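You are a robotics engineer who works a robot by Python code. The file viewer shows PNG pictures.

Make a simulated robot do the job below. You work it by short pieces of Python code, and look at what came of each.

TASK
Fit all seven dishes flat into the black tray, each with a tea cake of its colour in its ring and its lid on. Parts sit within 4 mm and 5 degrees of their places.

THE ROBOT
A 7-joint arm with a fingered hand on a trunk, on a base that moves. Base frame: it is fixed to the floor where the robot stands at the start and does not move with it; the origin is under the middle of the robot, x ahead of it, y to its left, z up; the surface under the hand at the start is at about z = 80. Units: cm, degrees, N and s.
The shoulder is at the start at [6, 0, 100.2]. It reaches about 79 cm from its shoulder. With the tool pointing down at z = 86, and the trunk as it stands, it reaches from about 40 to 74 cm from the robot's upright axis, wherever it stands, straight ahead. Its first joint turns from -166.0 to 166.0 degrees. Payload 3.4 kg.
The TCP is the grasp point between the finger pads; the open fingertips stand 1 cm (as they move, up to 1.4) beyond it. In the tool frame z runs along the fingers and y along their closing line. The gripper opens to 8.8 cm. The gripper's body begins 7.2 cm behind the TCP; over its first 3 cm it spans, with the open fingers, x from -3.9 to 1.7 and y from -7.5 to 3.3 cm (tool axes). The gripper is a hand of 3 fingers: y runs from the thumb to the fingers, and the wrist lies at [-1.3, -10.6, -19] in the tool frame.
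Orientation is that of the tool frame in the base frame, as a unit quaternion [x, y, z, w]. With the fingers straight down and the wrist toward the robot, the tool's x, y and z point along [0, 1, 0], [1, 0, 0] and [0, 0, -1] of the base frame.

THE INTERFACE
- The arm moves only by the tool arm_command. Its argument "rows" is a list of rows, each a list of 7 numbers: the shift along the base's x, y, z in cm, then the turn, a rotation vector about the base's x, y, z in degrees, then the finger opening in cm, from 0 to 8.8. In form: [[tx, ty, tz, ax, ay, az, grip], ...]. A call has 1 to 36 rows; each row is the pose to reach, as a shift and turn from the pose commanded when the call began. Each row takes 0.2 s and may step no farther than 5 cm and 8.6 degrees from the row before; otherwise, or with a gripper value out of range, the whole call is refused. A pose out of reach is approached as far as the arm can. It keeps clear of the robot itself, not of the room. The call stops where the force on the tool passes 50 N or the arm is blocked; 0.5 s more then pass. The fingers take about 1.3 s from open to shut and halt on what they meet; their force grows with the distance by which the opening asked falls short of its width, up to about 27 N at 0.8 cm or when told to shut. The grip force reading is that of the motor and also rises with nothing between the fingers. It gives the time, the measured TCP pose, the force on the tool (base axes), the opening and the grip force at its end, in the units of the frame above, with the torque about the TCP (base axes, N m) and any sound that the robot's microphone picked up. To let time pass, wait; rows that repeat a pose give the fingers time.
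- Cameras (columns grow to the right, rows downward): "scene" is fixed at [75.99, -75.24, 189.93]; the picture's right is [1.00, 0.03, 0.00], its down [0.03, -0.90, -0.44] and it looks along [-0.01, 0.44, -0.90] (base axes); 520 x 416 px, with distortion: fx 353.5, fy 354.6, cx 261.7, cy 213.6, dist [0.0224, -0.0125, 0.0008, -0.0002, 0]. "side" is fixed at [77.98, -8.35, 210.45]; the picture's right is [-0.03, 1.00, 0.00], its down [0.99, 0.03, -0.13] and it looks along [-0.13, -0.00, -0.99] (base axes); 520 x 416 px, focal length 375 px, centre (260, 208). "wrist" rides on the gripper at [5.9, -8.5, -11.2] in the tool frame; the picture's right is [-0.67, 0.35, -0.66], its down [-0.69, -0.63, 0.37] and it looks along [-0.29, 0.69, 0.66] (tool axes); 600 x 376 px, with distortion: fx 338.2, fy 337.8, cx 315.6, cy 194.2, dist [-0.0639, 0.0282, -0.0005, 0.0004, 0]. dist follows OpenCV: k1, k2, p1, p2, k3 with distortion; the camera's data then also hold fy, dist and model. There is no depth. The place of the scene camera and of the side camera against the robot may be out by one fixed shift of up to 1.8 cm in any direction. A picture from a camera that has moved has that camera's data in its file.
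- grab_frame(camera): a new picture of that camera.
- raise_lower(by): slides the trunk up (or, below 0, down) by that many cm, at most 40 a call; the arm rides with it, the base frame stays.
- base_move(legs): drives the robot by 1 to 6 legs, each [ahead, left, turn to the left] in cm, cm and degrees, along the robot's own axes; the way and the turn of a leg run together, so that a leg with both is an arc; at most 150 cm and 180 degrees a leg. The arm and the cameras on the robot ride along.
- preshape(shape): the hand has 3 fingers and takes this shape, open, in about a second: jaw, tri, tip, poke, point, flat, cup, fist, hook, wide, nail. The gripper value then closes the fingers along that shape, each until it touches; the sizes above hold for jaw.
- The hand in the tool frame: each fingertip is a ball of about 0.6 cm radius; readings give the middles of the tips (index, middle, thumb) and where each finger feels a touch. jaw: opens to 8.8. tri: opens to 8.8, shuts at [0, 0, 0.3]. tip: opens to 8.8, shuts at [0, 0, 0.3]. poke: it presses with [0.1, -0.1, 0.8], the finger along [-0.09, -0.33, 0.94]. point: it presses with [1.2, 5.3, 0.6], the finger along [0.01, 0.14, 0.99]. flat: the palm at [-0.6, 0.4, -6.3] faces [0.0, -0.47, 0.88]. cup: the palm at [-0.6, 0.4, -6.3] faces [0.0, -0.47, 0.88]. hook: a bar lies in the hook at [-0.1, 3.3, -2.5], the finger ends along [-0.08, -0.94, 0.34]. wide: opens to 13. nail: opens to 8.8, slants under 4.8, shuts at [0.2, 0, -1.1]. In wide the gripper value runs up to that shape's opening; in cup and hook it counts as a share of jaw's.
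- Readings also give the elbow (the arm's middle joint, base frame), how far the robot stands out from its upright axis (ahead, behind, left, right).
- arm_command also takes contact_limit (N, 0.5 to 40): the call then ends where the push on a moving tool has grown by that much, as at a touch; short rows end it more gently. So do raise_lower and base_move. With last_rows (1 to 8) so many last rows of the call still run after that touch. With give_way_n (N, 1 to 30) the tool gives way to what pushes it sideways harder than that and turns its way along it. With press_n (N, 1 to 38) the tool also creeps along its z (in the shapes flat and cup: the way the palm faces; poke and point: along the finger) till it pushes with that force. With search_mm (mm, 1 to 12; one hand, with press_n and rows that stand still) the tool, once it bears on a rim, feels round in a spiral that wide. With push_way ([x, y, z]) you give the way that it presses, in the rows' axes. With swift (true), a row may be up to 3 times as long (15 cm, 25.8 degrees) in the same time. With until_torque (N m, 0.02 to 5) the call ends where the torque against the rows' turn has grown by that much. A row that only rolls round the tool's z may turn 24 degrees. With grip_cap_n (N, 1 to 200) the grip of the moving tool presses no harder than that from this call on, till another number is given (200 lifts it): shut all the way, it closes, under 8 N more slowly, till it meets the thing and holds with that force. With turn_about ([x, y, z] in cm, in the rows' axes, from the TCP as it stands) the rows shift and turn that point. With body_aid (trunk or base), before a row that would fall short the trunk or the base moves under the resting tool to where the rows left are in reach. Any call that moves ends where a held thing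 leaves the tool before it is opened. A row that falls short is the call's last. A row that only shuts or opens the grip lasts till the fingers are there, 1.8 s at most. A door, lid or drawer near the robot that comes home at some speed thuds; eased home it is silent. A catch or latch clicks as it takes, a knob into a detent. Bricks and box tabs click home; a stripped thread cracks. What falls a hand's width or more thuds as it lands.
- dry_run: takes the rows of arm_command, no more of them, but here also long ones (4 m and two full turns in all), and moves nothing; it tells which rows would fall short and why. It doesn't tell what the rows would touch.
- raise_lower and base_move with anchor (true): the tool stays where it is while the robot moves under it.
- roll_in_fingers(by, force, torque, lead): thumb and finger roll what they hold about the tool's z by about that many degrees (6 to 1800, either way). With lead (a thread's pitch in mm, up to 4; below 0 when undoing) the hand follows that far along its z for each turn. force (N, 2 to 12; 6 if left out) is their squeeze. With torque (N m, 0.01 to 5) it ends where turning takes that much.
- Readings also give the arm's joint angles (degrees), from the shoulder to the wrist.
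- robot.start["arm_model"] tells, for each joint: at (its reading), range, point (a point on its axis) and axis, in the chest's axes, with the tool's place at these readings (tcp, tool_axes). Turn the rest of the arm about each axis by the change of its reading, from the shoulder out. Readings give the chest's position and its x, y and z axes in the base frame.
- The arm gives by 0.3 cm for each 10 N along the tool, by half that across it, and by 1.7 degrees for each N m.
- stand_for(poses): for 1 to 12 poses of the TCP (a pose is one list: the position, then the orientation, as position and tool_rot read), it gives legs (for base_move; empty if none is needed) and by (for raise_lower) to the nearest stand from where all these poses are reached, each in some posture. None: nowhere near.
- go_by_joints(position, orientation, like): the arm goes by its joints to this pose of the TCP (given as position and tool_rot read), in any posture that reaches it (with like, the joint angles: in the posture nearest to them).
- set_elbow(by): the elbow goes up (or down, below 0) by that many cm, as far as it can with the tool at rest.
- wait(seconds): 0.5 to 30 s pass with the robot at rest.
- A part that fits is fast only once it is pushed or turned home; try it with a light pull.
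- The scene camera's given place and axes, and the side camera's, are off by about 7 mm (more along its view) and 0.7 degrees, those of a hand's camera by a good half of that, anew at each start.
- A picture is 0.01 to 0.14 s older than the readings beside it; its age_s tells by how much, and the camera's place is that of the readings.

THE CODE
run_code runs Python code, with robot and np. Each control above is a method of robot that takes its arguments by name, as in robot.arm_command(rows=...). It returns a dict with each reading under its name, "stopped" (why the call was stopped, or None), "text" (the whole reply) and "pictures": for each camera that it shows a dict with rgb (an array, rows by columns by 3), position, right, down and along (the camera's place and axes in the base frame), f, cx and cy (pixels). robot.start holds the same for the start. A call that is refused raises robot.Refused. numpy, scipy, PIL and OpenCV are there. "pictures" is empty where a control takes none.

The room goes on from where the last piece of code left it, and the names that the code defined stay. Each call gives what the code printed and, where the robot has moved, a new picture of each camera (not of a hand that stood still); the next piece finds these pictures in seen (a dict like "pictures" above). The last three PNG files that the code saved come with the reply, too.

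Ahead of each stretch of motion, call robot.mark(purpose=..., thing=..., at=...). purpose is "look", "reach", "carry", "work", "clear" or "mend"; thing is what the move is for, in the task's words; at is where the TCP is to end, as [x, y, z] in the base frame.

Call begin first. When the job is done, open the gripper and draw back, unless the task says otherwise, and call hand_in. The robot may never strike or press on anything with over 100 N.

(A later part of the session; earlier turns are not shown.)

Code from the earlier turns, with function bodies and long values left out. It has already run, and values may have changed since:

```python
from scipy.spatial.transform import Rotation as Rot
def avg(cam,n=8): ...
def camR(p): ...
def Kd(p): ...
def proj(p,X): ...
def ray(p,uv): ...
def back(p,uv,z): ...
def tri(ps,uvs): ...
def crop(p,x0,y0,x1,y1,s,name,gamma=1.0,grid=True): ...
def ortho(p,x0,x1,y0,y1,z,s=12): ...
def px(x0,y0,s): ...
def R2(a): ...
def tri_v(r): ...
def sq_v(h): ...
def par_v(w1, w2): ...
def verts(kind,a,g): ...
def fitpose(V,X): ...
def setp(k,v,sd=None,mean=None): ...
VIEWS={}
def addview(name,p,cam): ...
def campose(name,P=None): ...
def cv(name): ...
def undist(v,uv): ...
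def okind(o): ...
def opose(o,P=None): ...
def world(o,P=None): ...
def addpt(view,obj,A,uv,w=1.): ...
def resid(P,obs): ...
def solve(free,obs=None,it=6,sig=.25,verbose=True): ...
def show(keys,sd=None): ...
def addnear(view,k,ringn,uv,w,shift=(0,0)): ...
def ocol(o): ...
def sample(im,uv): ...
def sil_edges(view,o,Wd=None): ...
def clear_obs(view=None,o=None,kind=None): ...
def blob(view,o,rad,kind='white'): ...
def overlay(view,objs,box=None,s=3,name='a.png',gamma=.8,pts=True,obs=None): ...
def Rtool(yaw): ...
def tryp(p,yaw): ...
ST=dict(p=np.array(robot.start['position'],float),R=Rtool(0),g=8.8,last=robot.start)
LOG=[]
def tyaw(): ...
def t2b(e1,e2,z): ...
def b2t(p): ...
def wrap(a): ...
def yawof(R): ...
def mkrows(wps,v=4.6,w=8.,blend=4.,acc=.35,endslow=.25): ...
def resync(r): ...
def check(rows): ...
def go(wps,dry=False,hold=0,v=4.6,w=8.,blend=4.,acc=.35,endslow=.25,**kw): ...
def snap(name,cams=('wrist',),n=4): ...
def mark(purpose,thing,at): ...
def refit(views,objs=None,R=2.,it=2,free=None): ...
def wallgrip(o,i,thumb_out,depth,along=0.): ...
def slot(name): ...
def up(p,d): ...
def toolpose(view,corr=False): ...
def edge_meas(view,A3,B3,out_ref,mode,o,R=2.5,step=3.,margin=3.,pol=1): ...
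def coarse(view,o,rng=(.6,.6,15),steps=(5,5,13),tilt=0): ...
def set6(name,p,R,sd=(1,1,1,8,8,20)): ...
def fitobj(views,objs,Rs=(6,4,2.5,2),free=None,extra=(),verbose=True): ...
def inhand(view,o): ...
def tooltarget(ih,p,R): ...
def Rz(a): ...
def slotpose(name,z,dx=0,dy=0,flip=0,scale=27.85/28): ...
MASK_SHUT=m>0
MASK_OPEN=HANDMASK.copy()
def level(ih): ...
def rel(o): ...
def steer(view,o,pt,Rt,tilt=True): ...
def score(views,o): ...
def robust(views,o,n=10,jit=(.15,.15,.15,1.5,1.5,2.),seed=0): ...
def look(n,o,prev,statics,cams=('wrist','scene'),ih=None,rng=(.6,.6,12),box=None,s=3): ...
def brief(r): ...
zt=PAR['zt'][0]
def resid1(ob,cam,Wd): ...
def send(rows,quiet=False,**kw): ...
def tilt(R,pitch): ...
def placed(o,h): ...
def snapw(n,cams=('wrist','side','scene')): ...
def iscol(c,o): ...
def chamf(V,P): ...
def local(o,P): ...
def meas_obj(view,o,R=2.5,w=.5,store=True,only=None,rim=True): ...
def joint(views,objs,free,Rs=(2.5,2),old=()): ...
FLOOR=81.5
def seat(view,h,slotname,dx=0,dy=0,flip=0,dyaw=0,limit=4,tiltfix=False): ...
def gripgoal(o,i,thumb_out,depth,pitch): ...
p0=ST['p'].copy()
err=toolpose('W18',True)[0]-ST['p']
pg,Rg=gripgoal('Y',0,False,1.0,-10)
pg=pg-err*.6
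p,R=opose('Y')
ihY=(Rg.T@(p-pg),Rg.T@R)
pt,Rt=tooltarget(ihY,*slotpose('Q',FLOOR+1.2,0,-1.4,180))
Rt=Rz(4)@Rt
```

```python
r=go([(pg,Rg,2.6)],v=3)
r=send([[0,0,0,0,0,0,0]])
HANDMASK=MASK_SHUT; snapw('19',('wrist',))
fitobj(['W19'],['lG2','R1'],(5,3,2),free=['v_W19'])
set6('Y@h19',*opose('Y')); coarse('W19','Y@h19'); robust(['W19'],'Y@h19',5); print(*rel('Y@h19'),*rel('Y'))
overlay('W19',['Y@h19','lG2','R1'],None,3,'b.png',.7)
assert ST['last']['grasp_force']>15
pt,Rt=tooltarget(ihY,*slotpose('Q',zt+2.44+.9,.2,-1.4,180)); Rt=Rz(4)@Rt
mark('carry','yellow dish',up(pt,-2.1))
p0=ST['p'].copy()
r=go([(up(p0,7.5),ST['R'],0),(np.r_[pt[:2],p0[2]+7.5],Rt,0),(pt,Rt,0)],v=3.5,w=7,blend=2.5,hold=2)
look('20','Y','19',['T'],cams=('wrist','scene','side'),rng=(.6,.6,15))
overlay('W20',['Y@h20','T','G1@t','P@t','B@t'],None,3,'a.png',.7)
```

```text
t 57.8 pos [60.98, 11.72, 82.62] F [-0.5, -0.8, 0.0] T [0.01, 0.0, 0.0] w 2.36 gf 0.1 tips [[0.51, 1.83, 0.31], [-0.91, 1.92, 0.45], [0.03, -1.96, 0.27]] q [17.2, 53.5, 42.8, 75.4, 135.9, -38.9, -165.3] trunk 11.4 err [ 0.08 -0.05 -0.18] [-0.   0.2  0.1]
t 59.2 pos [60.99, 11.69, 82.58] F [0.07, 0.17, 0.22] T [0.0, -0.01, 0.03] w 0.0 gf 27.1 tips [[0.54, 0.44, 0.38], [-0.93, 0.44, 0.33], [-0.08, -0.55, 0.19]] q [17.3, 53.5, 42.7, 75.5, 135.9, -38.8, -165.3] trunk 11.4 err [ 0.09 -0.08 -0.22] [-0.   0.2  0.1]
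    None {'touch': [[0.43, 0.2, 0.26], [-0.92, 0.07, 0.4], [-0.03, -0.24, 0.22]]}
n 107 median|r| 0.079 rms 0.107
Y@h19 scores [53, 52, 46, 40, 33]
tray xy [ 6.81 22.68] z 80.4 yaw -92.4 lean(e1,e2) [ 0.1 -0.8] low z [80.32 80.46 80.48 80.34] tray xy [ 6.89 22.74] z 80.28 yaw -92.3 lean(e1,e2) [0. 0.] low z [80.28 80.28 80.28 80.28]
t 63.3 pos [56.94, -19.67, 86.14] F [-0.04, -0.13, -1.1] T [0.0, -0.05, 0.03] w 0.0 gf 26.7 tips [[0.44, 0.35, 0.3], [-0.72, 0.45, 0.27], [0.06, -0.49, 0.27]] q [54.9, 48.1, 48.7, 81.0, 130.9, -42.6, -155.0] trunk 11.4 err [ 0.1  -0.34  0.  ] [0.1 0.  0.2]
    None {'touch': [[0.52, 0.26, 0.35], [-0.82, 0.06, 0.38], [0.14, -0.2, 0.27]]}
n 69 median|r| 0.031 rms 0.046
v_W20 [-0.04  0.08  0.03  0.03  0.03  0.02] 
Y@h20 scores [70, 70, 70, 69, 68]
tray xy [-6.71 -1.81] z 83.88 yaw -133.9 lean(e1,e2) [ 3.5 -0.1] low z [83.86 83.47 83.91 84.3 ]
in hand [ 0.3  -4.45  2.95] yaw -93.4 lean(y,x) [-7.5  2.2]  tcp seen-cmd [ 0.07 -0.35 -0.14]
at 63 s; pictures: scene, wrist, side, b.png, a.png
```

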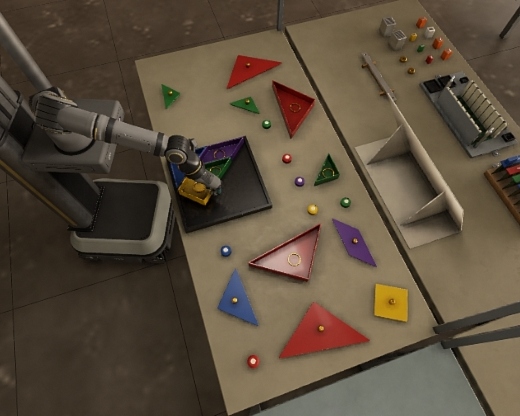

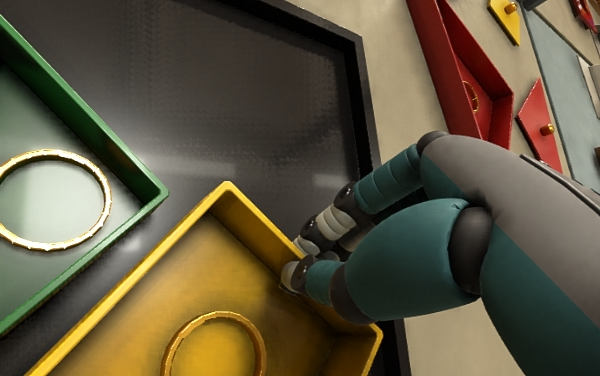

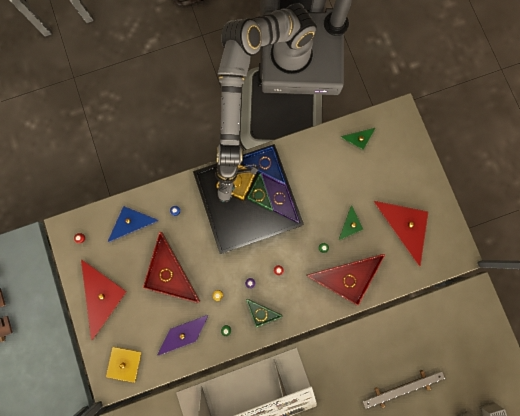

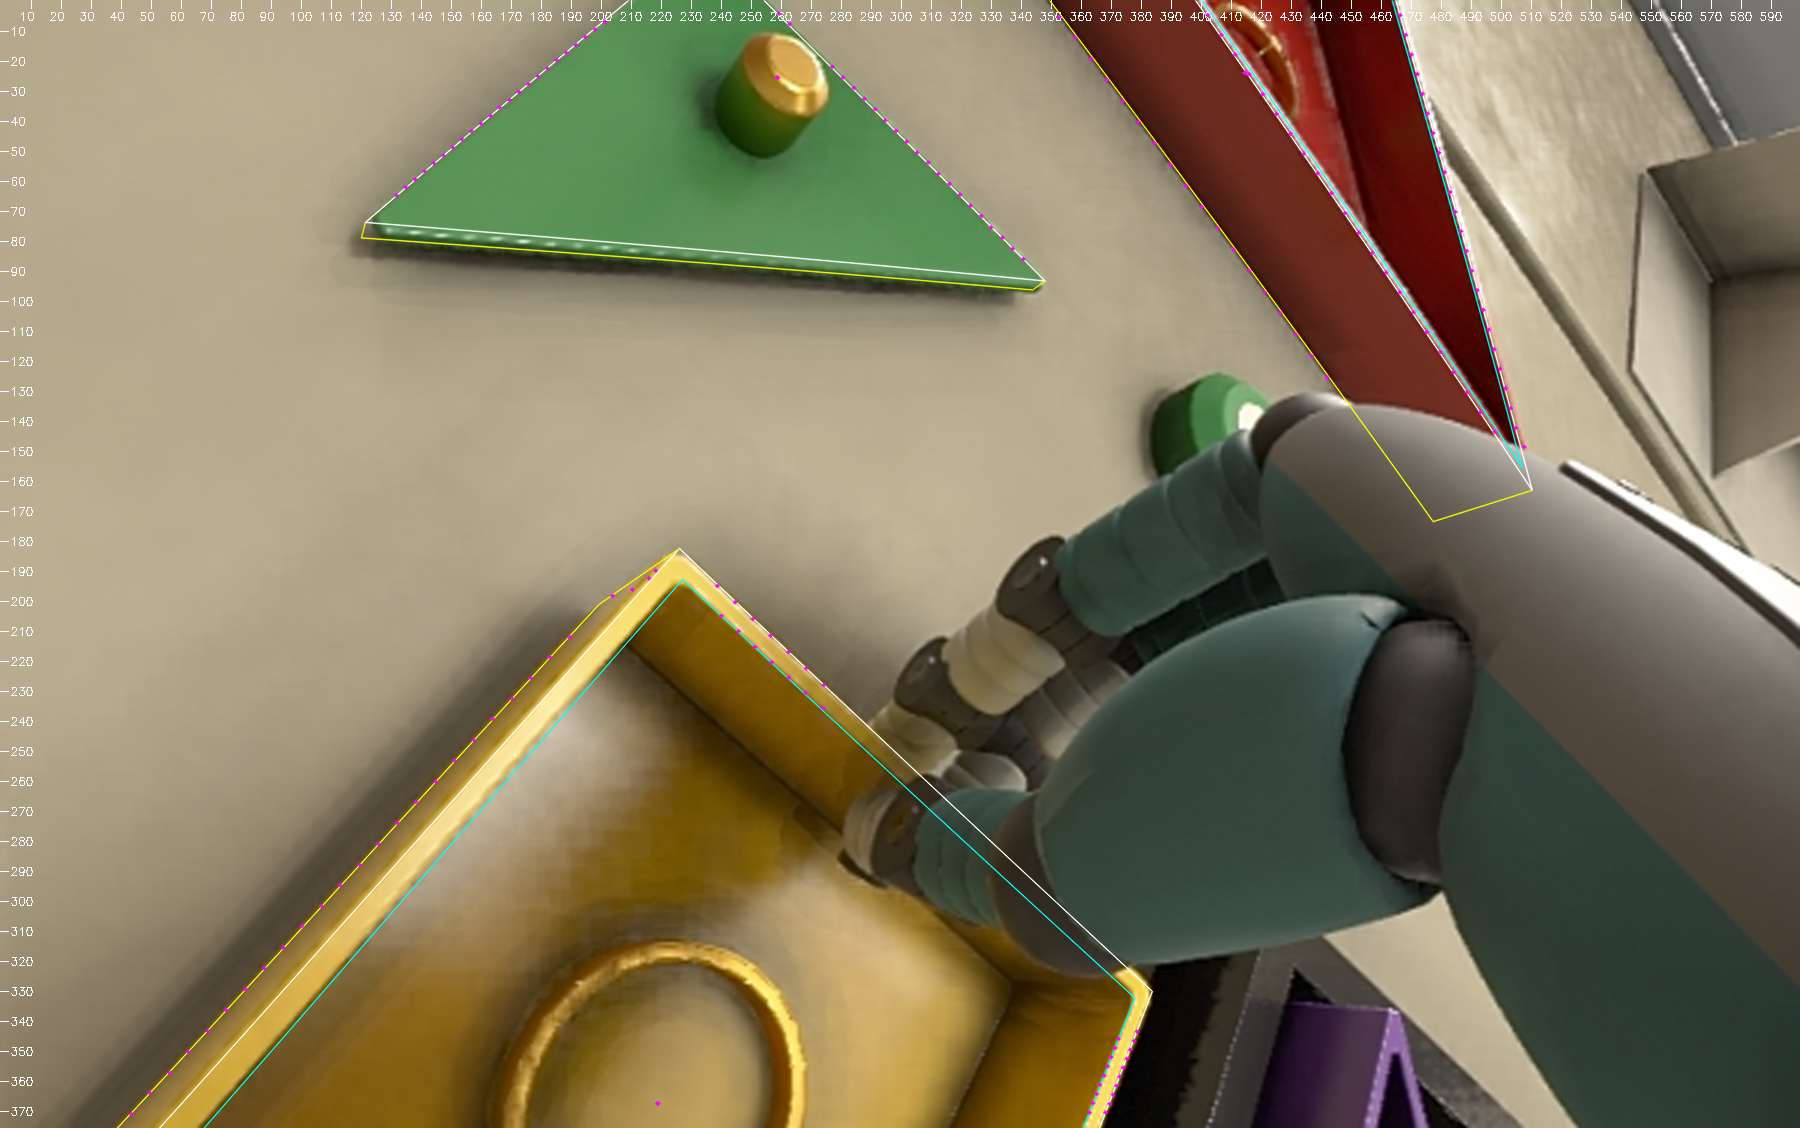

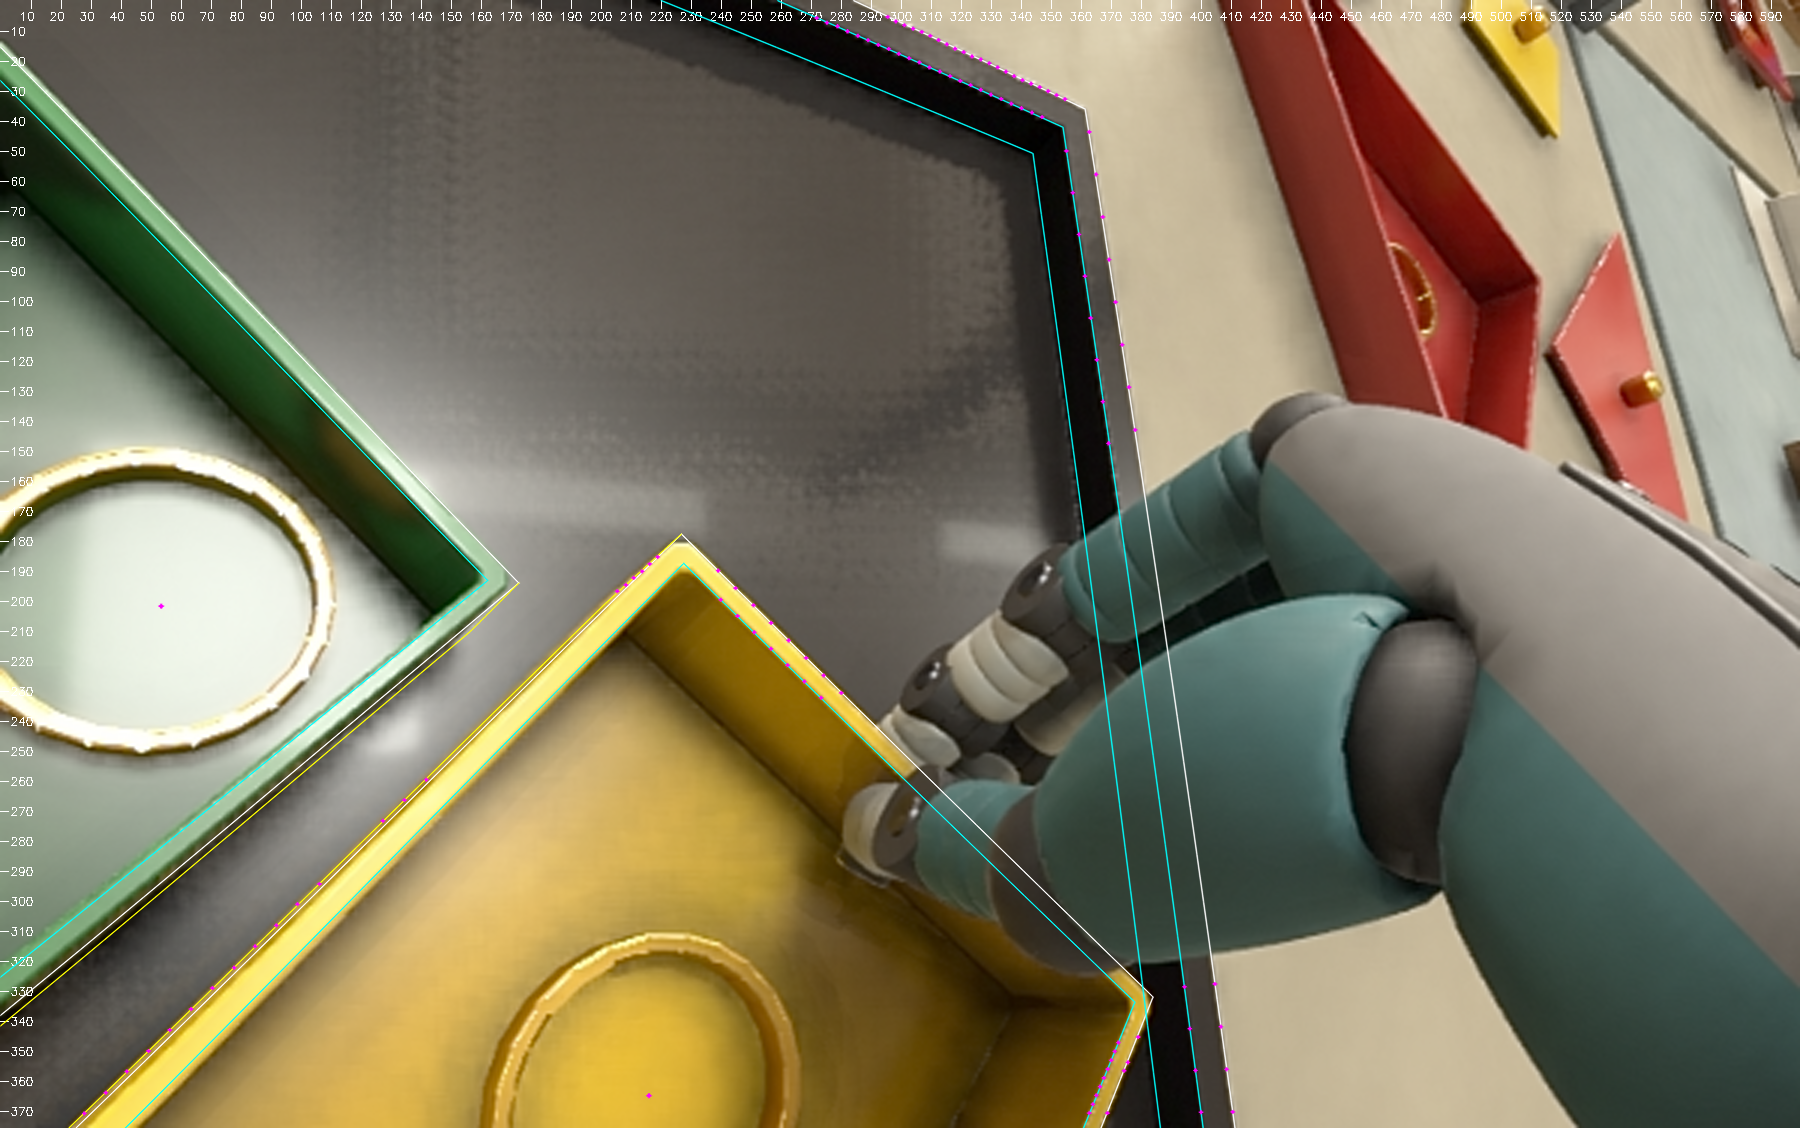

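```python
sd=joint(['W20','S20','C20'],['T','G1@t','Y@h20'],['v_W20','G1@t','Y@h20'],old=['W15','W16']); show(['v_W20'],sd)
p1,R1_=steer('W20','Y@h20',*slotpose('Q',FLOOR+.5,.1,-.3,180)); print(p1-ST['p'])
pm=np.r_[ST['p'][:2]*.35+p1[:2]*.65,ST['p'][2]-.6]
r=go([(pm,R1_,0,.5),(p1,R1_,0)],v=1.2,w=4,hold=1,contact_limit=4)
look('21','Y','20',['T','G1@t'],cams=('wrist','scene','side'),rng=(.3,.3,4))
sd=joint(['W21','S21','C21'],['T','G1@t','Y@h21'],['v_W21','G1@t','Y@h21'],old=['W15','W16','W20']); show(['v_W21'],sd)
overlay('W21',['Y@h21','T','G1@t'],None,3,'a.png',.7)
```

```text
n 661 median|r| 0.066 rms 0.167
G1@t tray xy [0.23 3.97] z 81.5 yaw -91.2 lean(e1,e2) [0. 0.] low z [81.5 81.5 81.5]
Y@h20 tray xy [-6.73 -1.79] z 83.86 yaw -134.1 lean(e1,e2) [3.3 0.7] low z [83.94 83.47 83.78 84.26]
v_W20 [-0.06  0.1  -0.05  0.08  0.03 -0.01] +-[0.04 0.03 0.03 0.06 0.09 0.06]
[-0.80843857  1.18946266 -1.711083  ]
t 64.9 pos [56.01, -18.33, 84.23] F [0.2, -0.4, -1.7] T [-0.03, -0.05, -0.01] w 0.0 gf 26.6 tips [[0.59, 0.44, 0.22], [-0.96, 0.39, 0.22], [0.0, -0.53, 0.25]] q [56.9, 45.7, 47.7, 89.3, 129.2, -34.3, -149.2] trunk 11.4 err [-0.03 -0.18 -0.2 ] [-0.2  0.1  0.2]
    None {'touch': [[0.5, 0.3, 0.39], [-0.98, 0.1, 0.33], [-0.04, -0.19, 0.27]]}
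n 172 median|r| 0.049 rms 0.065
v_W21 [ 0.08  0.12 -0.08  0.11  0.31  0.04] 
Y@h21 scores [43, 43, 42, 42, 40]
tray xy [-6.95 -0.16] z 81.84 yaw -136.7 lean(e1,e2) [ 2.  -0.2] low z [81.82 81.6  81.85 82.08]
in hand [ 0.27 -4.28  3.07] yaw -95.4 lean(y,x) [-6.6  3.9]  tcp seen-cmd [-0.21 -0.17 -0.19]
n 828 median|r| 0.064 rms 0.166
G1@t tray xy [0.22 3.98] z 81.5 yaw -91.3 lean(e1,e2) [0. 0.] low z [81.5 81.5 81.5]
Y@h21 tray xy [-6.93 -0.12] z 81.83 yaw -136.6 lean(e1,e2) [0.7 0. ] low z [81.84 81.74 81.82 81.92]
v_W21 [ 0.07  0.12 -0.08  0.13  0.27  0.01] +-[0.02 0.02 0.01 0.04 0.05 0.05]
at 65 s; pictures: scene, wrist, side, a.png
```

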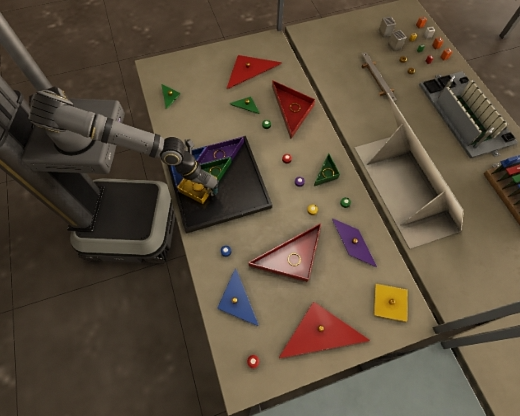

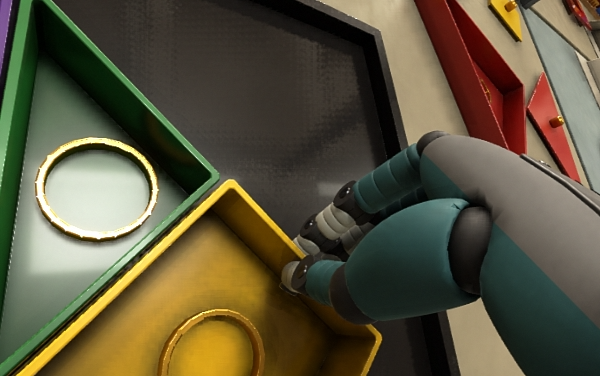

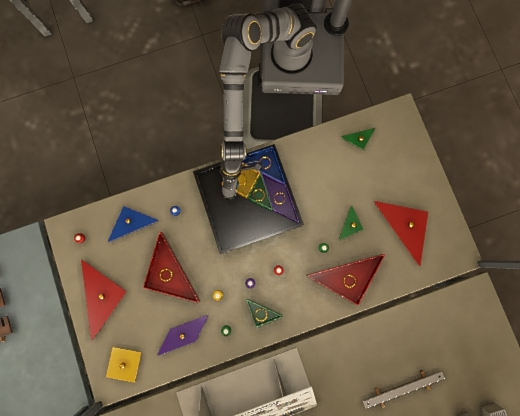

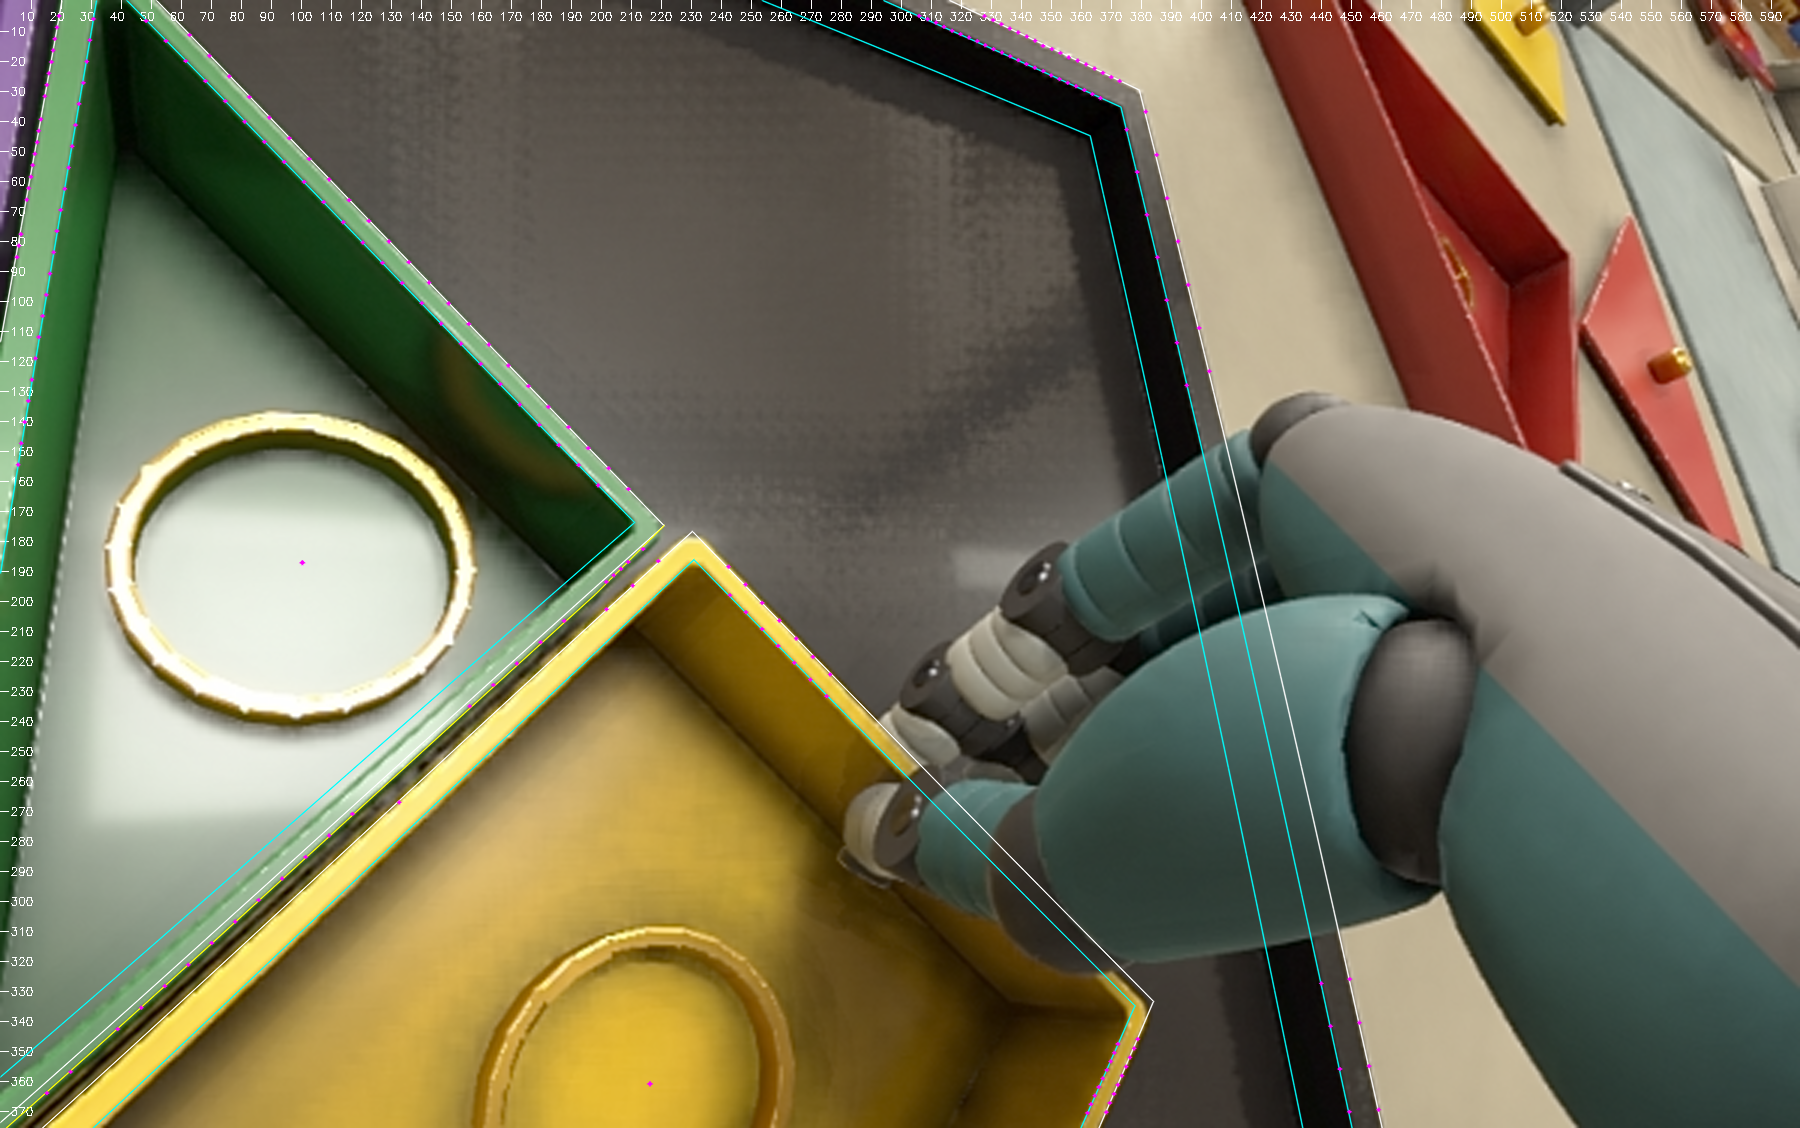

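```python
pt,Rt=slotpose('Q',FLOOR,0,.03,180.5)
p1,R1_=steer('W21','Y@h21',pt,Rt,tilt=False); print(p1-ST['p'])
r=go([(up(p1,.2),R1_,0,.1),(up(p1,-.35),R1_,0)],v=.25,w=1.5,contact_limit=3.5)
look('22','Y','21',['T','G1@t'],cams=('wrist','scene','side'),rng=(.15,.15,3))
```

```text
[-0.00937263  0.28731241 -0.32985824]
t 66.9 pos [56.12, -18.02, 83.86] F [-0.5, 0.6, 1.3] T [-0.01, -0.01, 0.0] w 0.0 gf 27.2 tips [[0.47, 0.39, 0.29], [-0.82, 0.46, 0.27], [0.0, -0.53, 0.25]] q [57.0, 46.6, 48.0, 89.4, 128.7, -33.7, -150.4] trunk 11.4 err [ 0.09 -0.16  0.11] [-0.3 -0.  -0.2]
    None {'touch': [[0.47, 0.19, 0.25], [-0.81, 0.09, 0.36], [-0.01, -0.19, 0.22]]}
n 163 median|r| 0.161 rms 0.289
v_W22 [-0.03  0.28  0.11 -0.29 -0.15 -0.19] 
Y@h22 scores [57, 57, 51, 48, 48]
tray xy [-6.99 -0.17] z 81.36 yaw -134.1 lean(e1,e2) [ 2.2 -0.2] low z [81.32 81.09 81.39 81.62]
in hand [ 0.26 -4.46  2.87] yaw -94.2 lean(y,x) [-5.6  3.9]  tcp seen-cmd [-0.06 -0.38 -0.14]
at 67 s; pictures: scene, wrist, side, a.png
```

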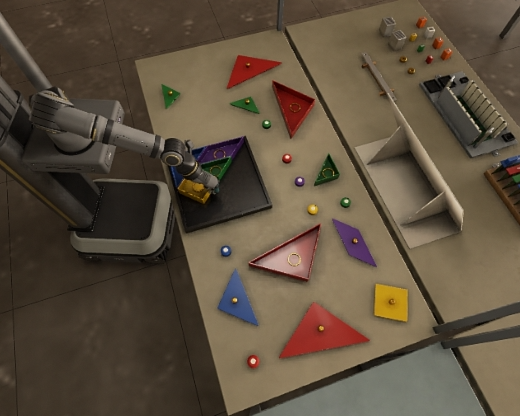

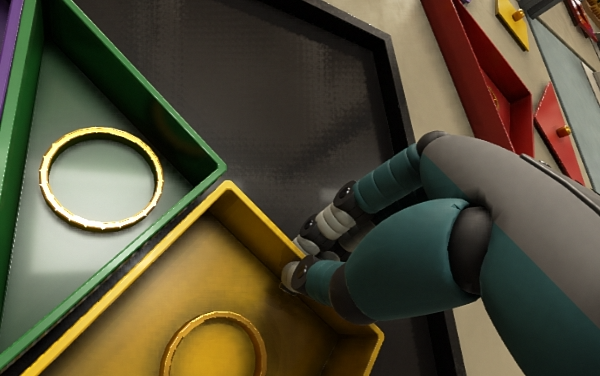

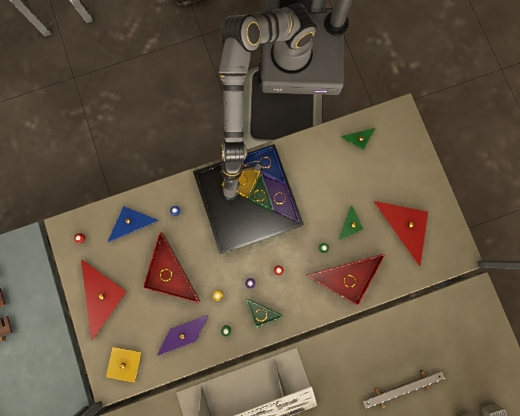

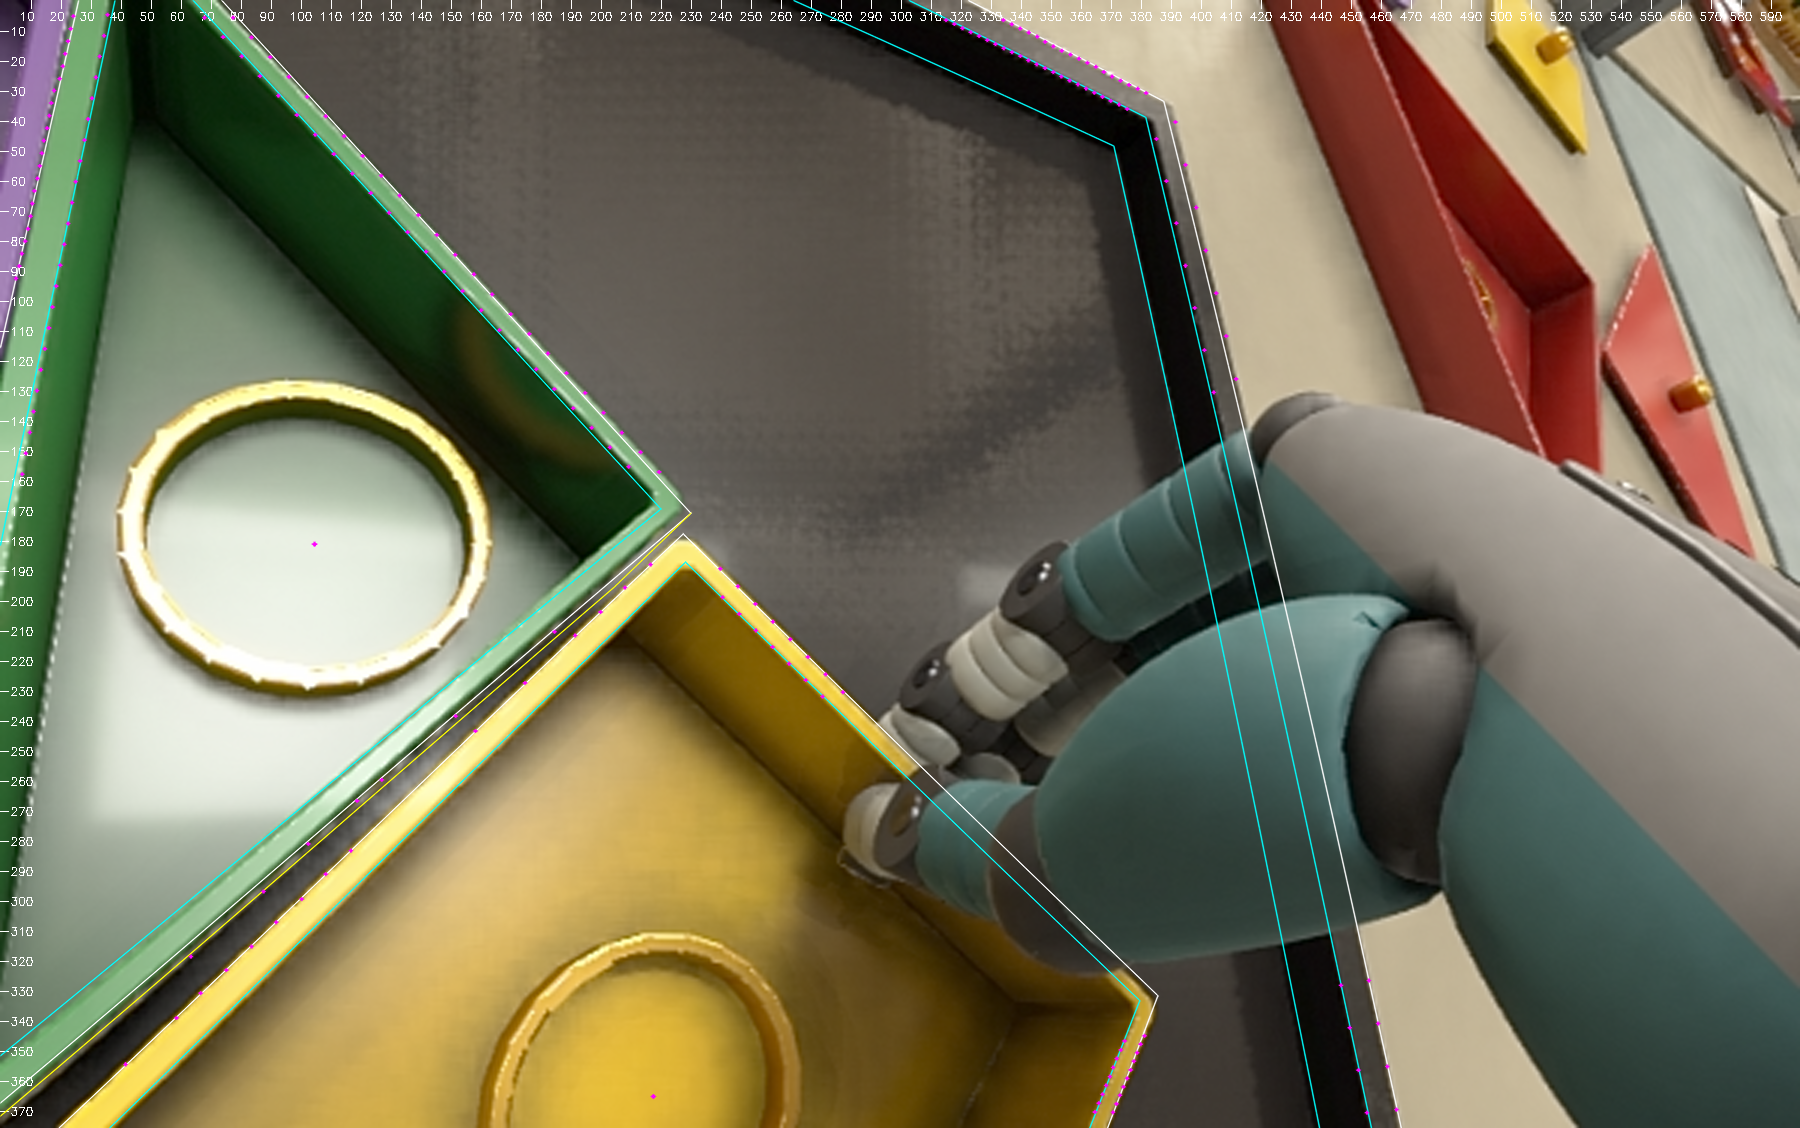

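```python
placed('Y','Y@h22')
mark('clear','yellow dish',up(ST['p'],10))
r=send([[0,0,0,0,0,0,2.0]])
AM=robot.start['arm_model']; Q_AT=np.array(AM['at']); AXS=np.array(AM['axis']); PTS=np.array(AM['point']); RNG=np.array(AM['range'])
def fk(q):
    R=np.eye(3);t=np.zeros(3);J=[]
    for i in range(7):
        a=R@AXS[i];p=R@PTS[i]+t;J.append((a,p))
        Ri=Rot.from_rotvec(a/np.linalg.norm(a)*np.radians(q[i]-Q_AT[i])).as_matrix(); R=Ri@R; t=Ri@(t-p)+p
    return R@np.array(AM['tcp'])+t,R@np.array(AM['tool_axes']).T,J
def ik(p,R,q0,qref=None,it=60,lim=3):
    q=np.array(q0,float); qref=q.copy() if qref is None else np.array(qref,float)
    for _ in range(it):
        P_,R_,J=fk(q); e=np.r_[p-P_,20*Rot.from_matrix(R@R_.T).as_rotvec()]
        Jm=np.array([np.r_[np.cross(a,P_-o),20*a] for a,o in J]).T
        Ji=Jm.T@np.linalg.inv(Jm@Jm.T+.5*np.eye(6)); dq=np.degrees(Ji@e)+(np.eye(7)-Ji@Jm)@(qref-q)*(.2 if _<it-15 else 0)
        dq*=min(1,20/np.abs(dq).max()); q=np.clip(q+dq,RNG[:,0]+lim,RNG[:,1]-lim)
    return q,np.linalg.norm(e)
L=ST['last']; P_,R_,J=fk(L['joint angles']); print(P_+L['chest position'],L['position'])
def chestframe(sh,head=0,dz=11.4):
    # sh: shoulder in tray axes
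    h=tyaw()+head; o=t2b(sh[0],sh[1],100.2+dz)-Rz(h)@[6.06,0,0]; return o,Rz(h)
def reach(sh,p,R,head=0,dz=11.4,q0=None):
    o,C_=chestframe(sh,head,dz); pl=C_.T@(p-o); Rl=C_.T@R; az=np.degrees(np.arctan2(pl[1],pl[0]-6)); rel_=wrap(yawof(Rl)-az)
    q0=q0 if q0 is not None else [-az,30,0,90,np.clip(rel_*.4,-50,50),50,np.clip(-rel_,-160,160)]
    q,e=ik(pl,Rl,q0); wd=np.linalg.norm(pl+Rl@[-1.3,-10.6,-19]-[6.06,0,0]); return q.round(0),round(e,2),round(wd,1),round(rel_)
pR1,RR1=gripgoal('R1',1,False,.85,-18); print(b2t(pR1),wrap(yawof(RR1)-tyaw()))
pG2,RG2=gripgoal('G2',1,True,.85,8); print(b2t(pG2),wrap(yawof(RG2)-tyaw()))
for sh in [(-14,30),(-14,35),(-12,35),(-17,34)]:
    print(sh)
    print('  R1',*reach(sh,pR1,RR1)); print('  G2',*reach(sh,pG2,RG2))
    print('  Lb',*reach(sh,t2b(0,-13.8,84),tilt(Rtool(tyaw()-86),-18))); print('  Se',*reach(sh,t2b(-13.8,-7,84),tilt(Rtool(tyaw()+5),8)))
```

```text
t 68.2 pos [56.13, -18.06, 83.68] F [0.4, 0.13, 0.35] T [0.01, -0.03, 0.02] w 1.89 gf 0.0 tips [[0.47, 1.63, 0.38], [-0.82, 1.51, 0.31], [0.02, -1.71, 0.36]] q [57.0, 46.7, 48.0, 89.4, 128.7, -33.7, -150.4] trunk 11.4 err [ 0.1  -0.2  -0.07] [-0.1 -0.1 -0.3]
[ 56.00531487 -17.9633162   83.6232659 ] [56.13, -18.06, 83.68]
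[32.06810628 23.60476413] 175.88870866018186
[36.6626961  -6.68854171] -43.45515773169382
(-14, 30)
  R1 [ -2.  62. -14.  68.  12.  70. 169.] 1.04 51.2 -176
  G2 [ 28.  65. -12.  70.   2.   1.  13.] 0.0 50.7 -8
  Lb [ 69.  43.  -4. 100.  -6.  18.  19.] 0.0 42.1 -14
  Se [ 114.   50.    8.   98.   41.   60. -144.] 0.0 42.7 95
(-14, 35)
  R1 [  8.  63.  -6.  65.   3.  71. 169.] 0.81 52.0 -170
  G2 [37. 72. -5. 56. -1.  7.  7.] 0.0 53.7 -4
  Lb [73. 51. -2. 85. -5. 25. 16.] 0.0 46.8 -12
  Se [ 111.   57.    7.   83.   39.   65. -137.] 0.0 47.4 95
(-12, 35)
  R1 [  8.  59.  -6.  73.   2.  67. 169.] 0.63 50.0 -170
  G2 [39. 68. -3. 64. -0.  3.  4.] 0.0 52.2 -3
  Lb [75. 50. -2. 87. -4. 24. 13.] 0.0 46.3 -10
  Se [ 113.   58.    6.   81.   39.   67. -138.] 0.0 47.9 97
(-17, 34)
  R1 [  7.  71.  -6.  50.   4.  78. 169.] 1.37 54.7 -172
  G2 [34. 77. -7. 45. -3. 13. 13.] 0.0 55.3 -6
  Lb [68. 51. -3. 85. -6. 26. 22.] 0.0 46.7 -16
  Se [ 110.   55.    9.   89.   41.   61. -137.] 0.0 45.7 90
at 68 s; pictures: scene, wrist, side
```

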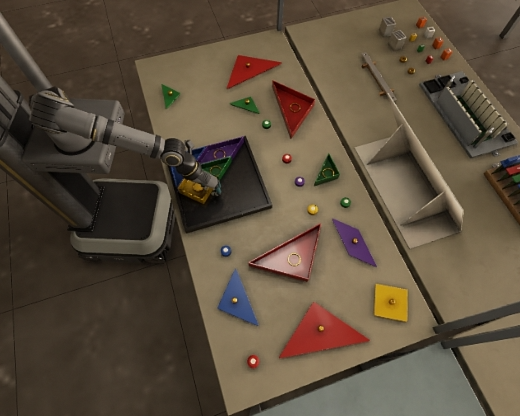

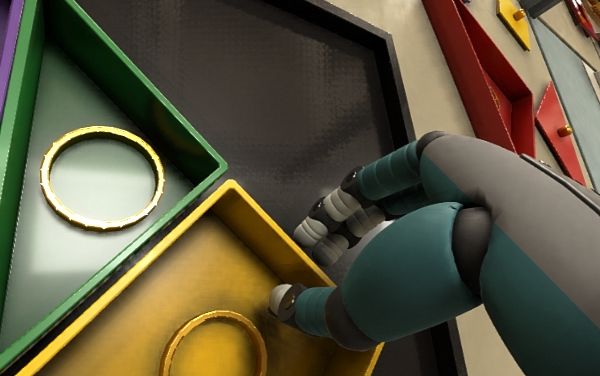

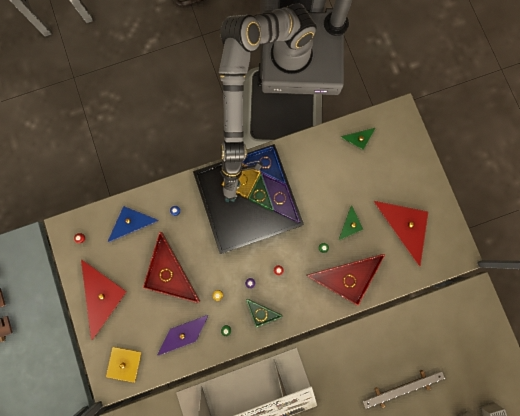

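```python
def after_body(r):
    resync(r); ST['g']=ST['g']; LOG.append({k:v for k,v in r.items() if k!='pictures'}); brief(r)
    b=r['robot x, y, heading']; print('   base',b,'tray axes',b2t(b[:2]).round(1),round(b[2]-tyaw(),1),'stands out',r['stands out'],'chest',r['chest position'])
r=robot.raise_lower(by=11.3); after_body(r)
snapw('23')
sd=joint(['S23','C23','W23'],['T','B@t','P@t','G1@t','Y@t'],['v_W23','B@t','P@t','G1@t','Y@t'],Rs=(5,3,2,2)); show(['v_W23'],sd)
overlay('W23',['T','G1@t','P@t','B@t','Y@t'],None,3,'a.png',.7)
crop(VIEWS['C23'],0,40,200,290,6,'b.png',0.6)
```

```text
t 70.2 pos [55.94, -17.95, 95.01] F [0.2, 0.5, -1.0] T [-0.01, 0.01, -0.04] w 1.91 gf 0.0 tips [[0.47, 1.63, 0.38], [-0.82, 1.51, 0.31], [0.02, -1.71, 0.36]] q [57.2, 46.7, 48.4, 89.4, 128.5, -33.9, -150.4] trunk 0.1 err [0. 0. 0.] [0. 0. 0.]
   base [0.19, 0.05, -0.0] tray axes [-48.9  33.7] -21.2 stands out [60.8, 24.5, 23.8, 23.7] chest [-0.01, 0.02, 111.43]
n 572 median|r| 0.068 rms 0.165
n 577 median|r| 0.067 rms 0.168
B@t tray xy [-9.98  9.85] z 81.5 yaw 135.1 lean(e1,e2) [0. 0.] low z [81.5 81.5 81.5]
P@t tray xy [ 3.86 10.59] z 81.5 yaw -0.6 lean(e1,e2) [0. 0.] low z [81.5 81.5 81.5 81.5]
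G1@t tray xy [0.47 4.09] z 81.5 yaw -90.3 lean(e1,e2) [0. 0.] low z [81.5 81.5 81.5]
Y@t tray xy [-6.83  0.06] z 81.5 yaw -134.9 lean(e1,e2) [0. 0.] low z [81.5 81.5 81.5 81.5]
v_W23 [-0.07  0.04  0.06 -0.03  0.07  0.02] +-[0.04 0.05 0.04 0.08 0.08 0.06]
at 70 s; pictures: scene, wrist, side, a.png, b.png
```

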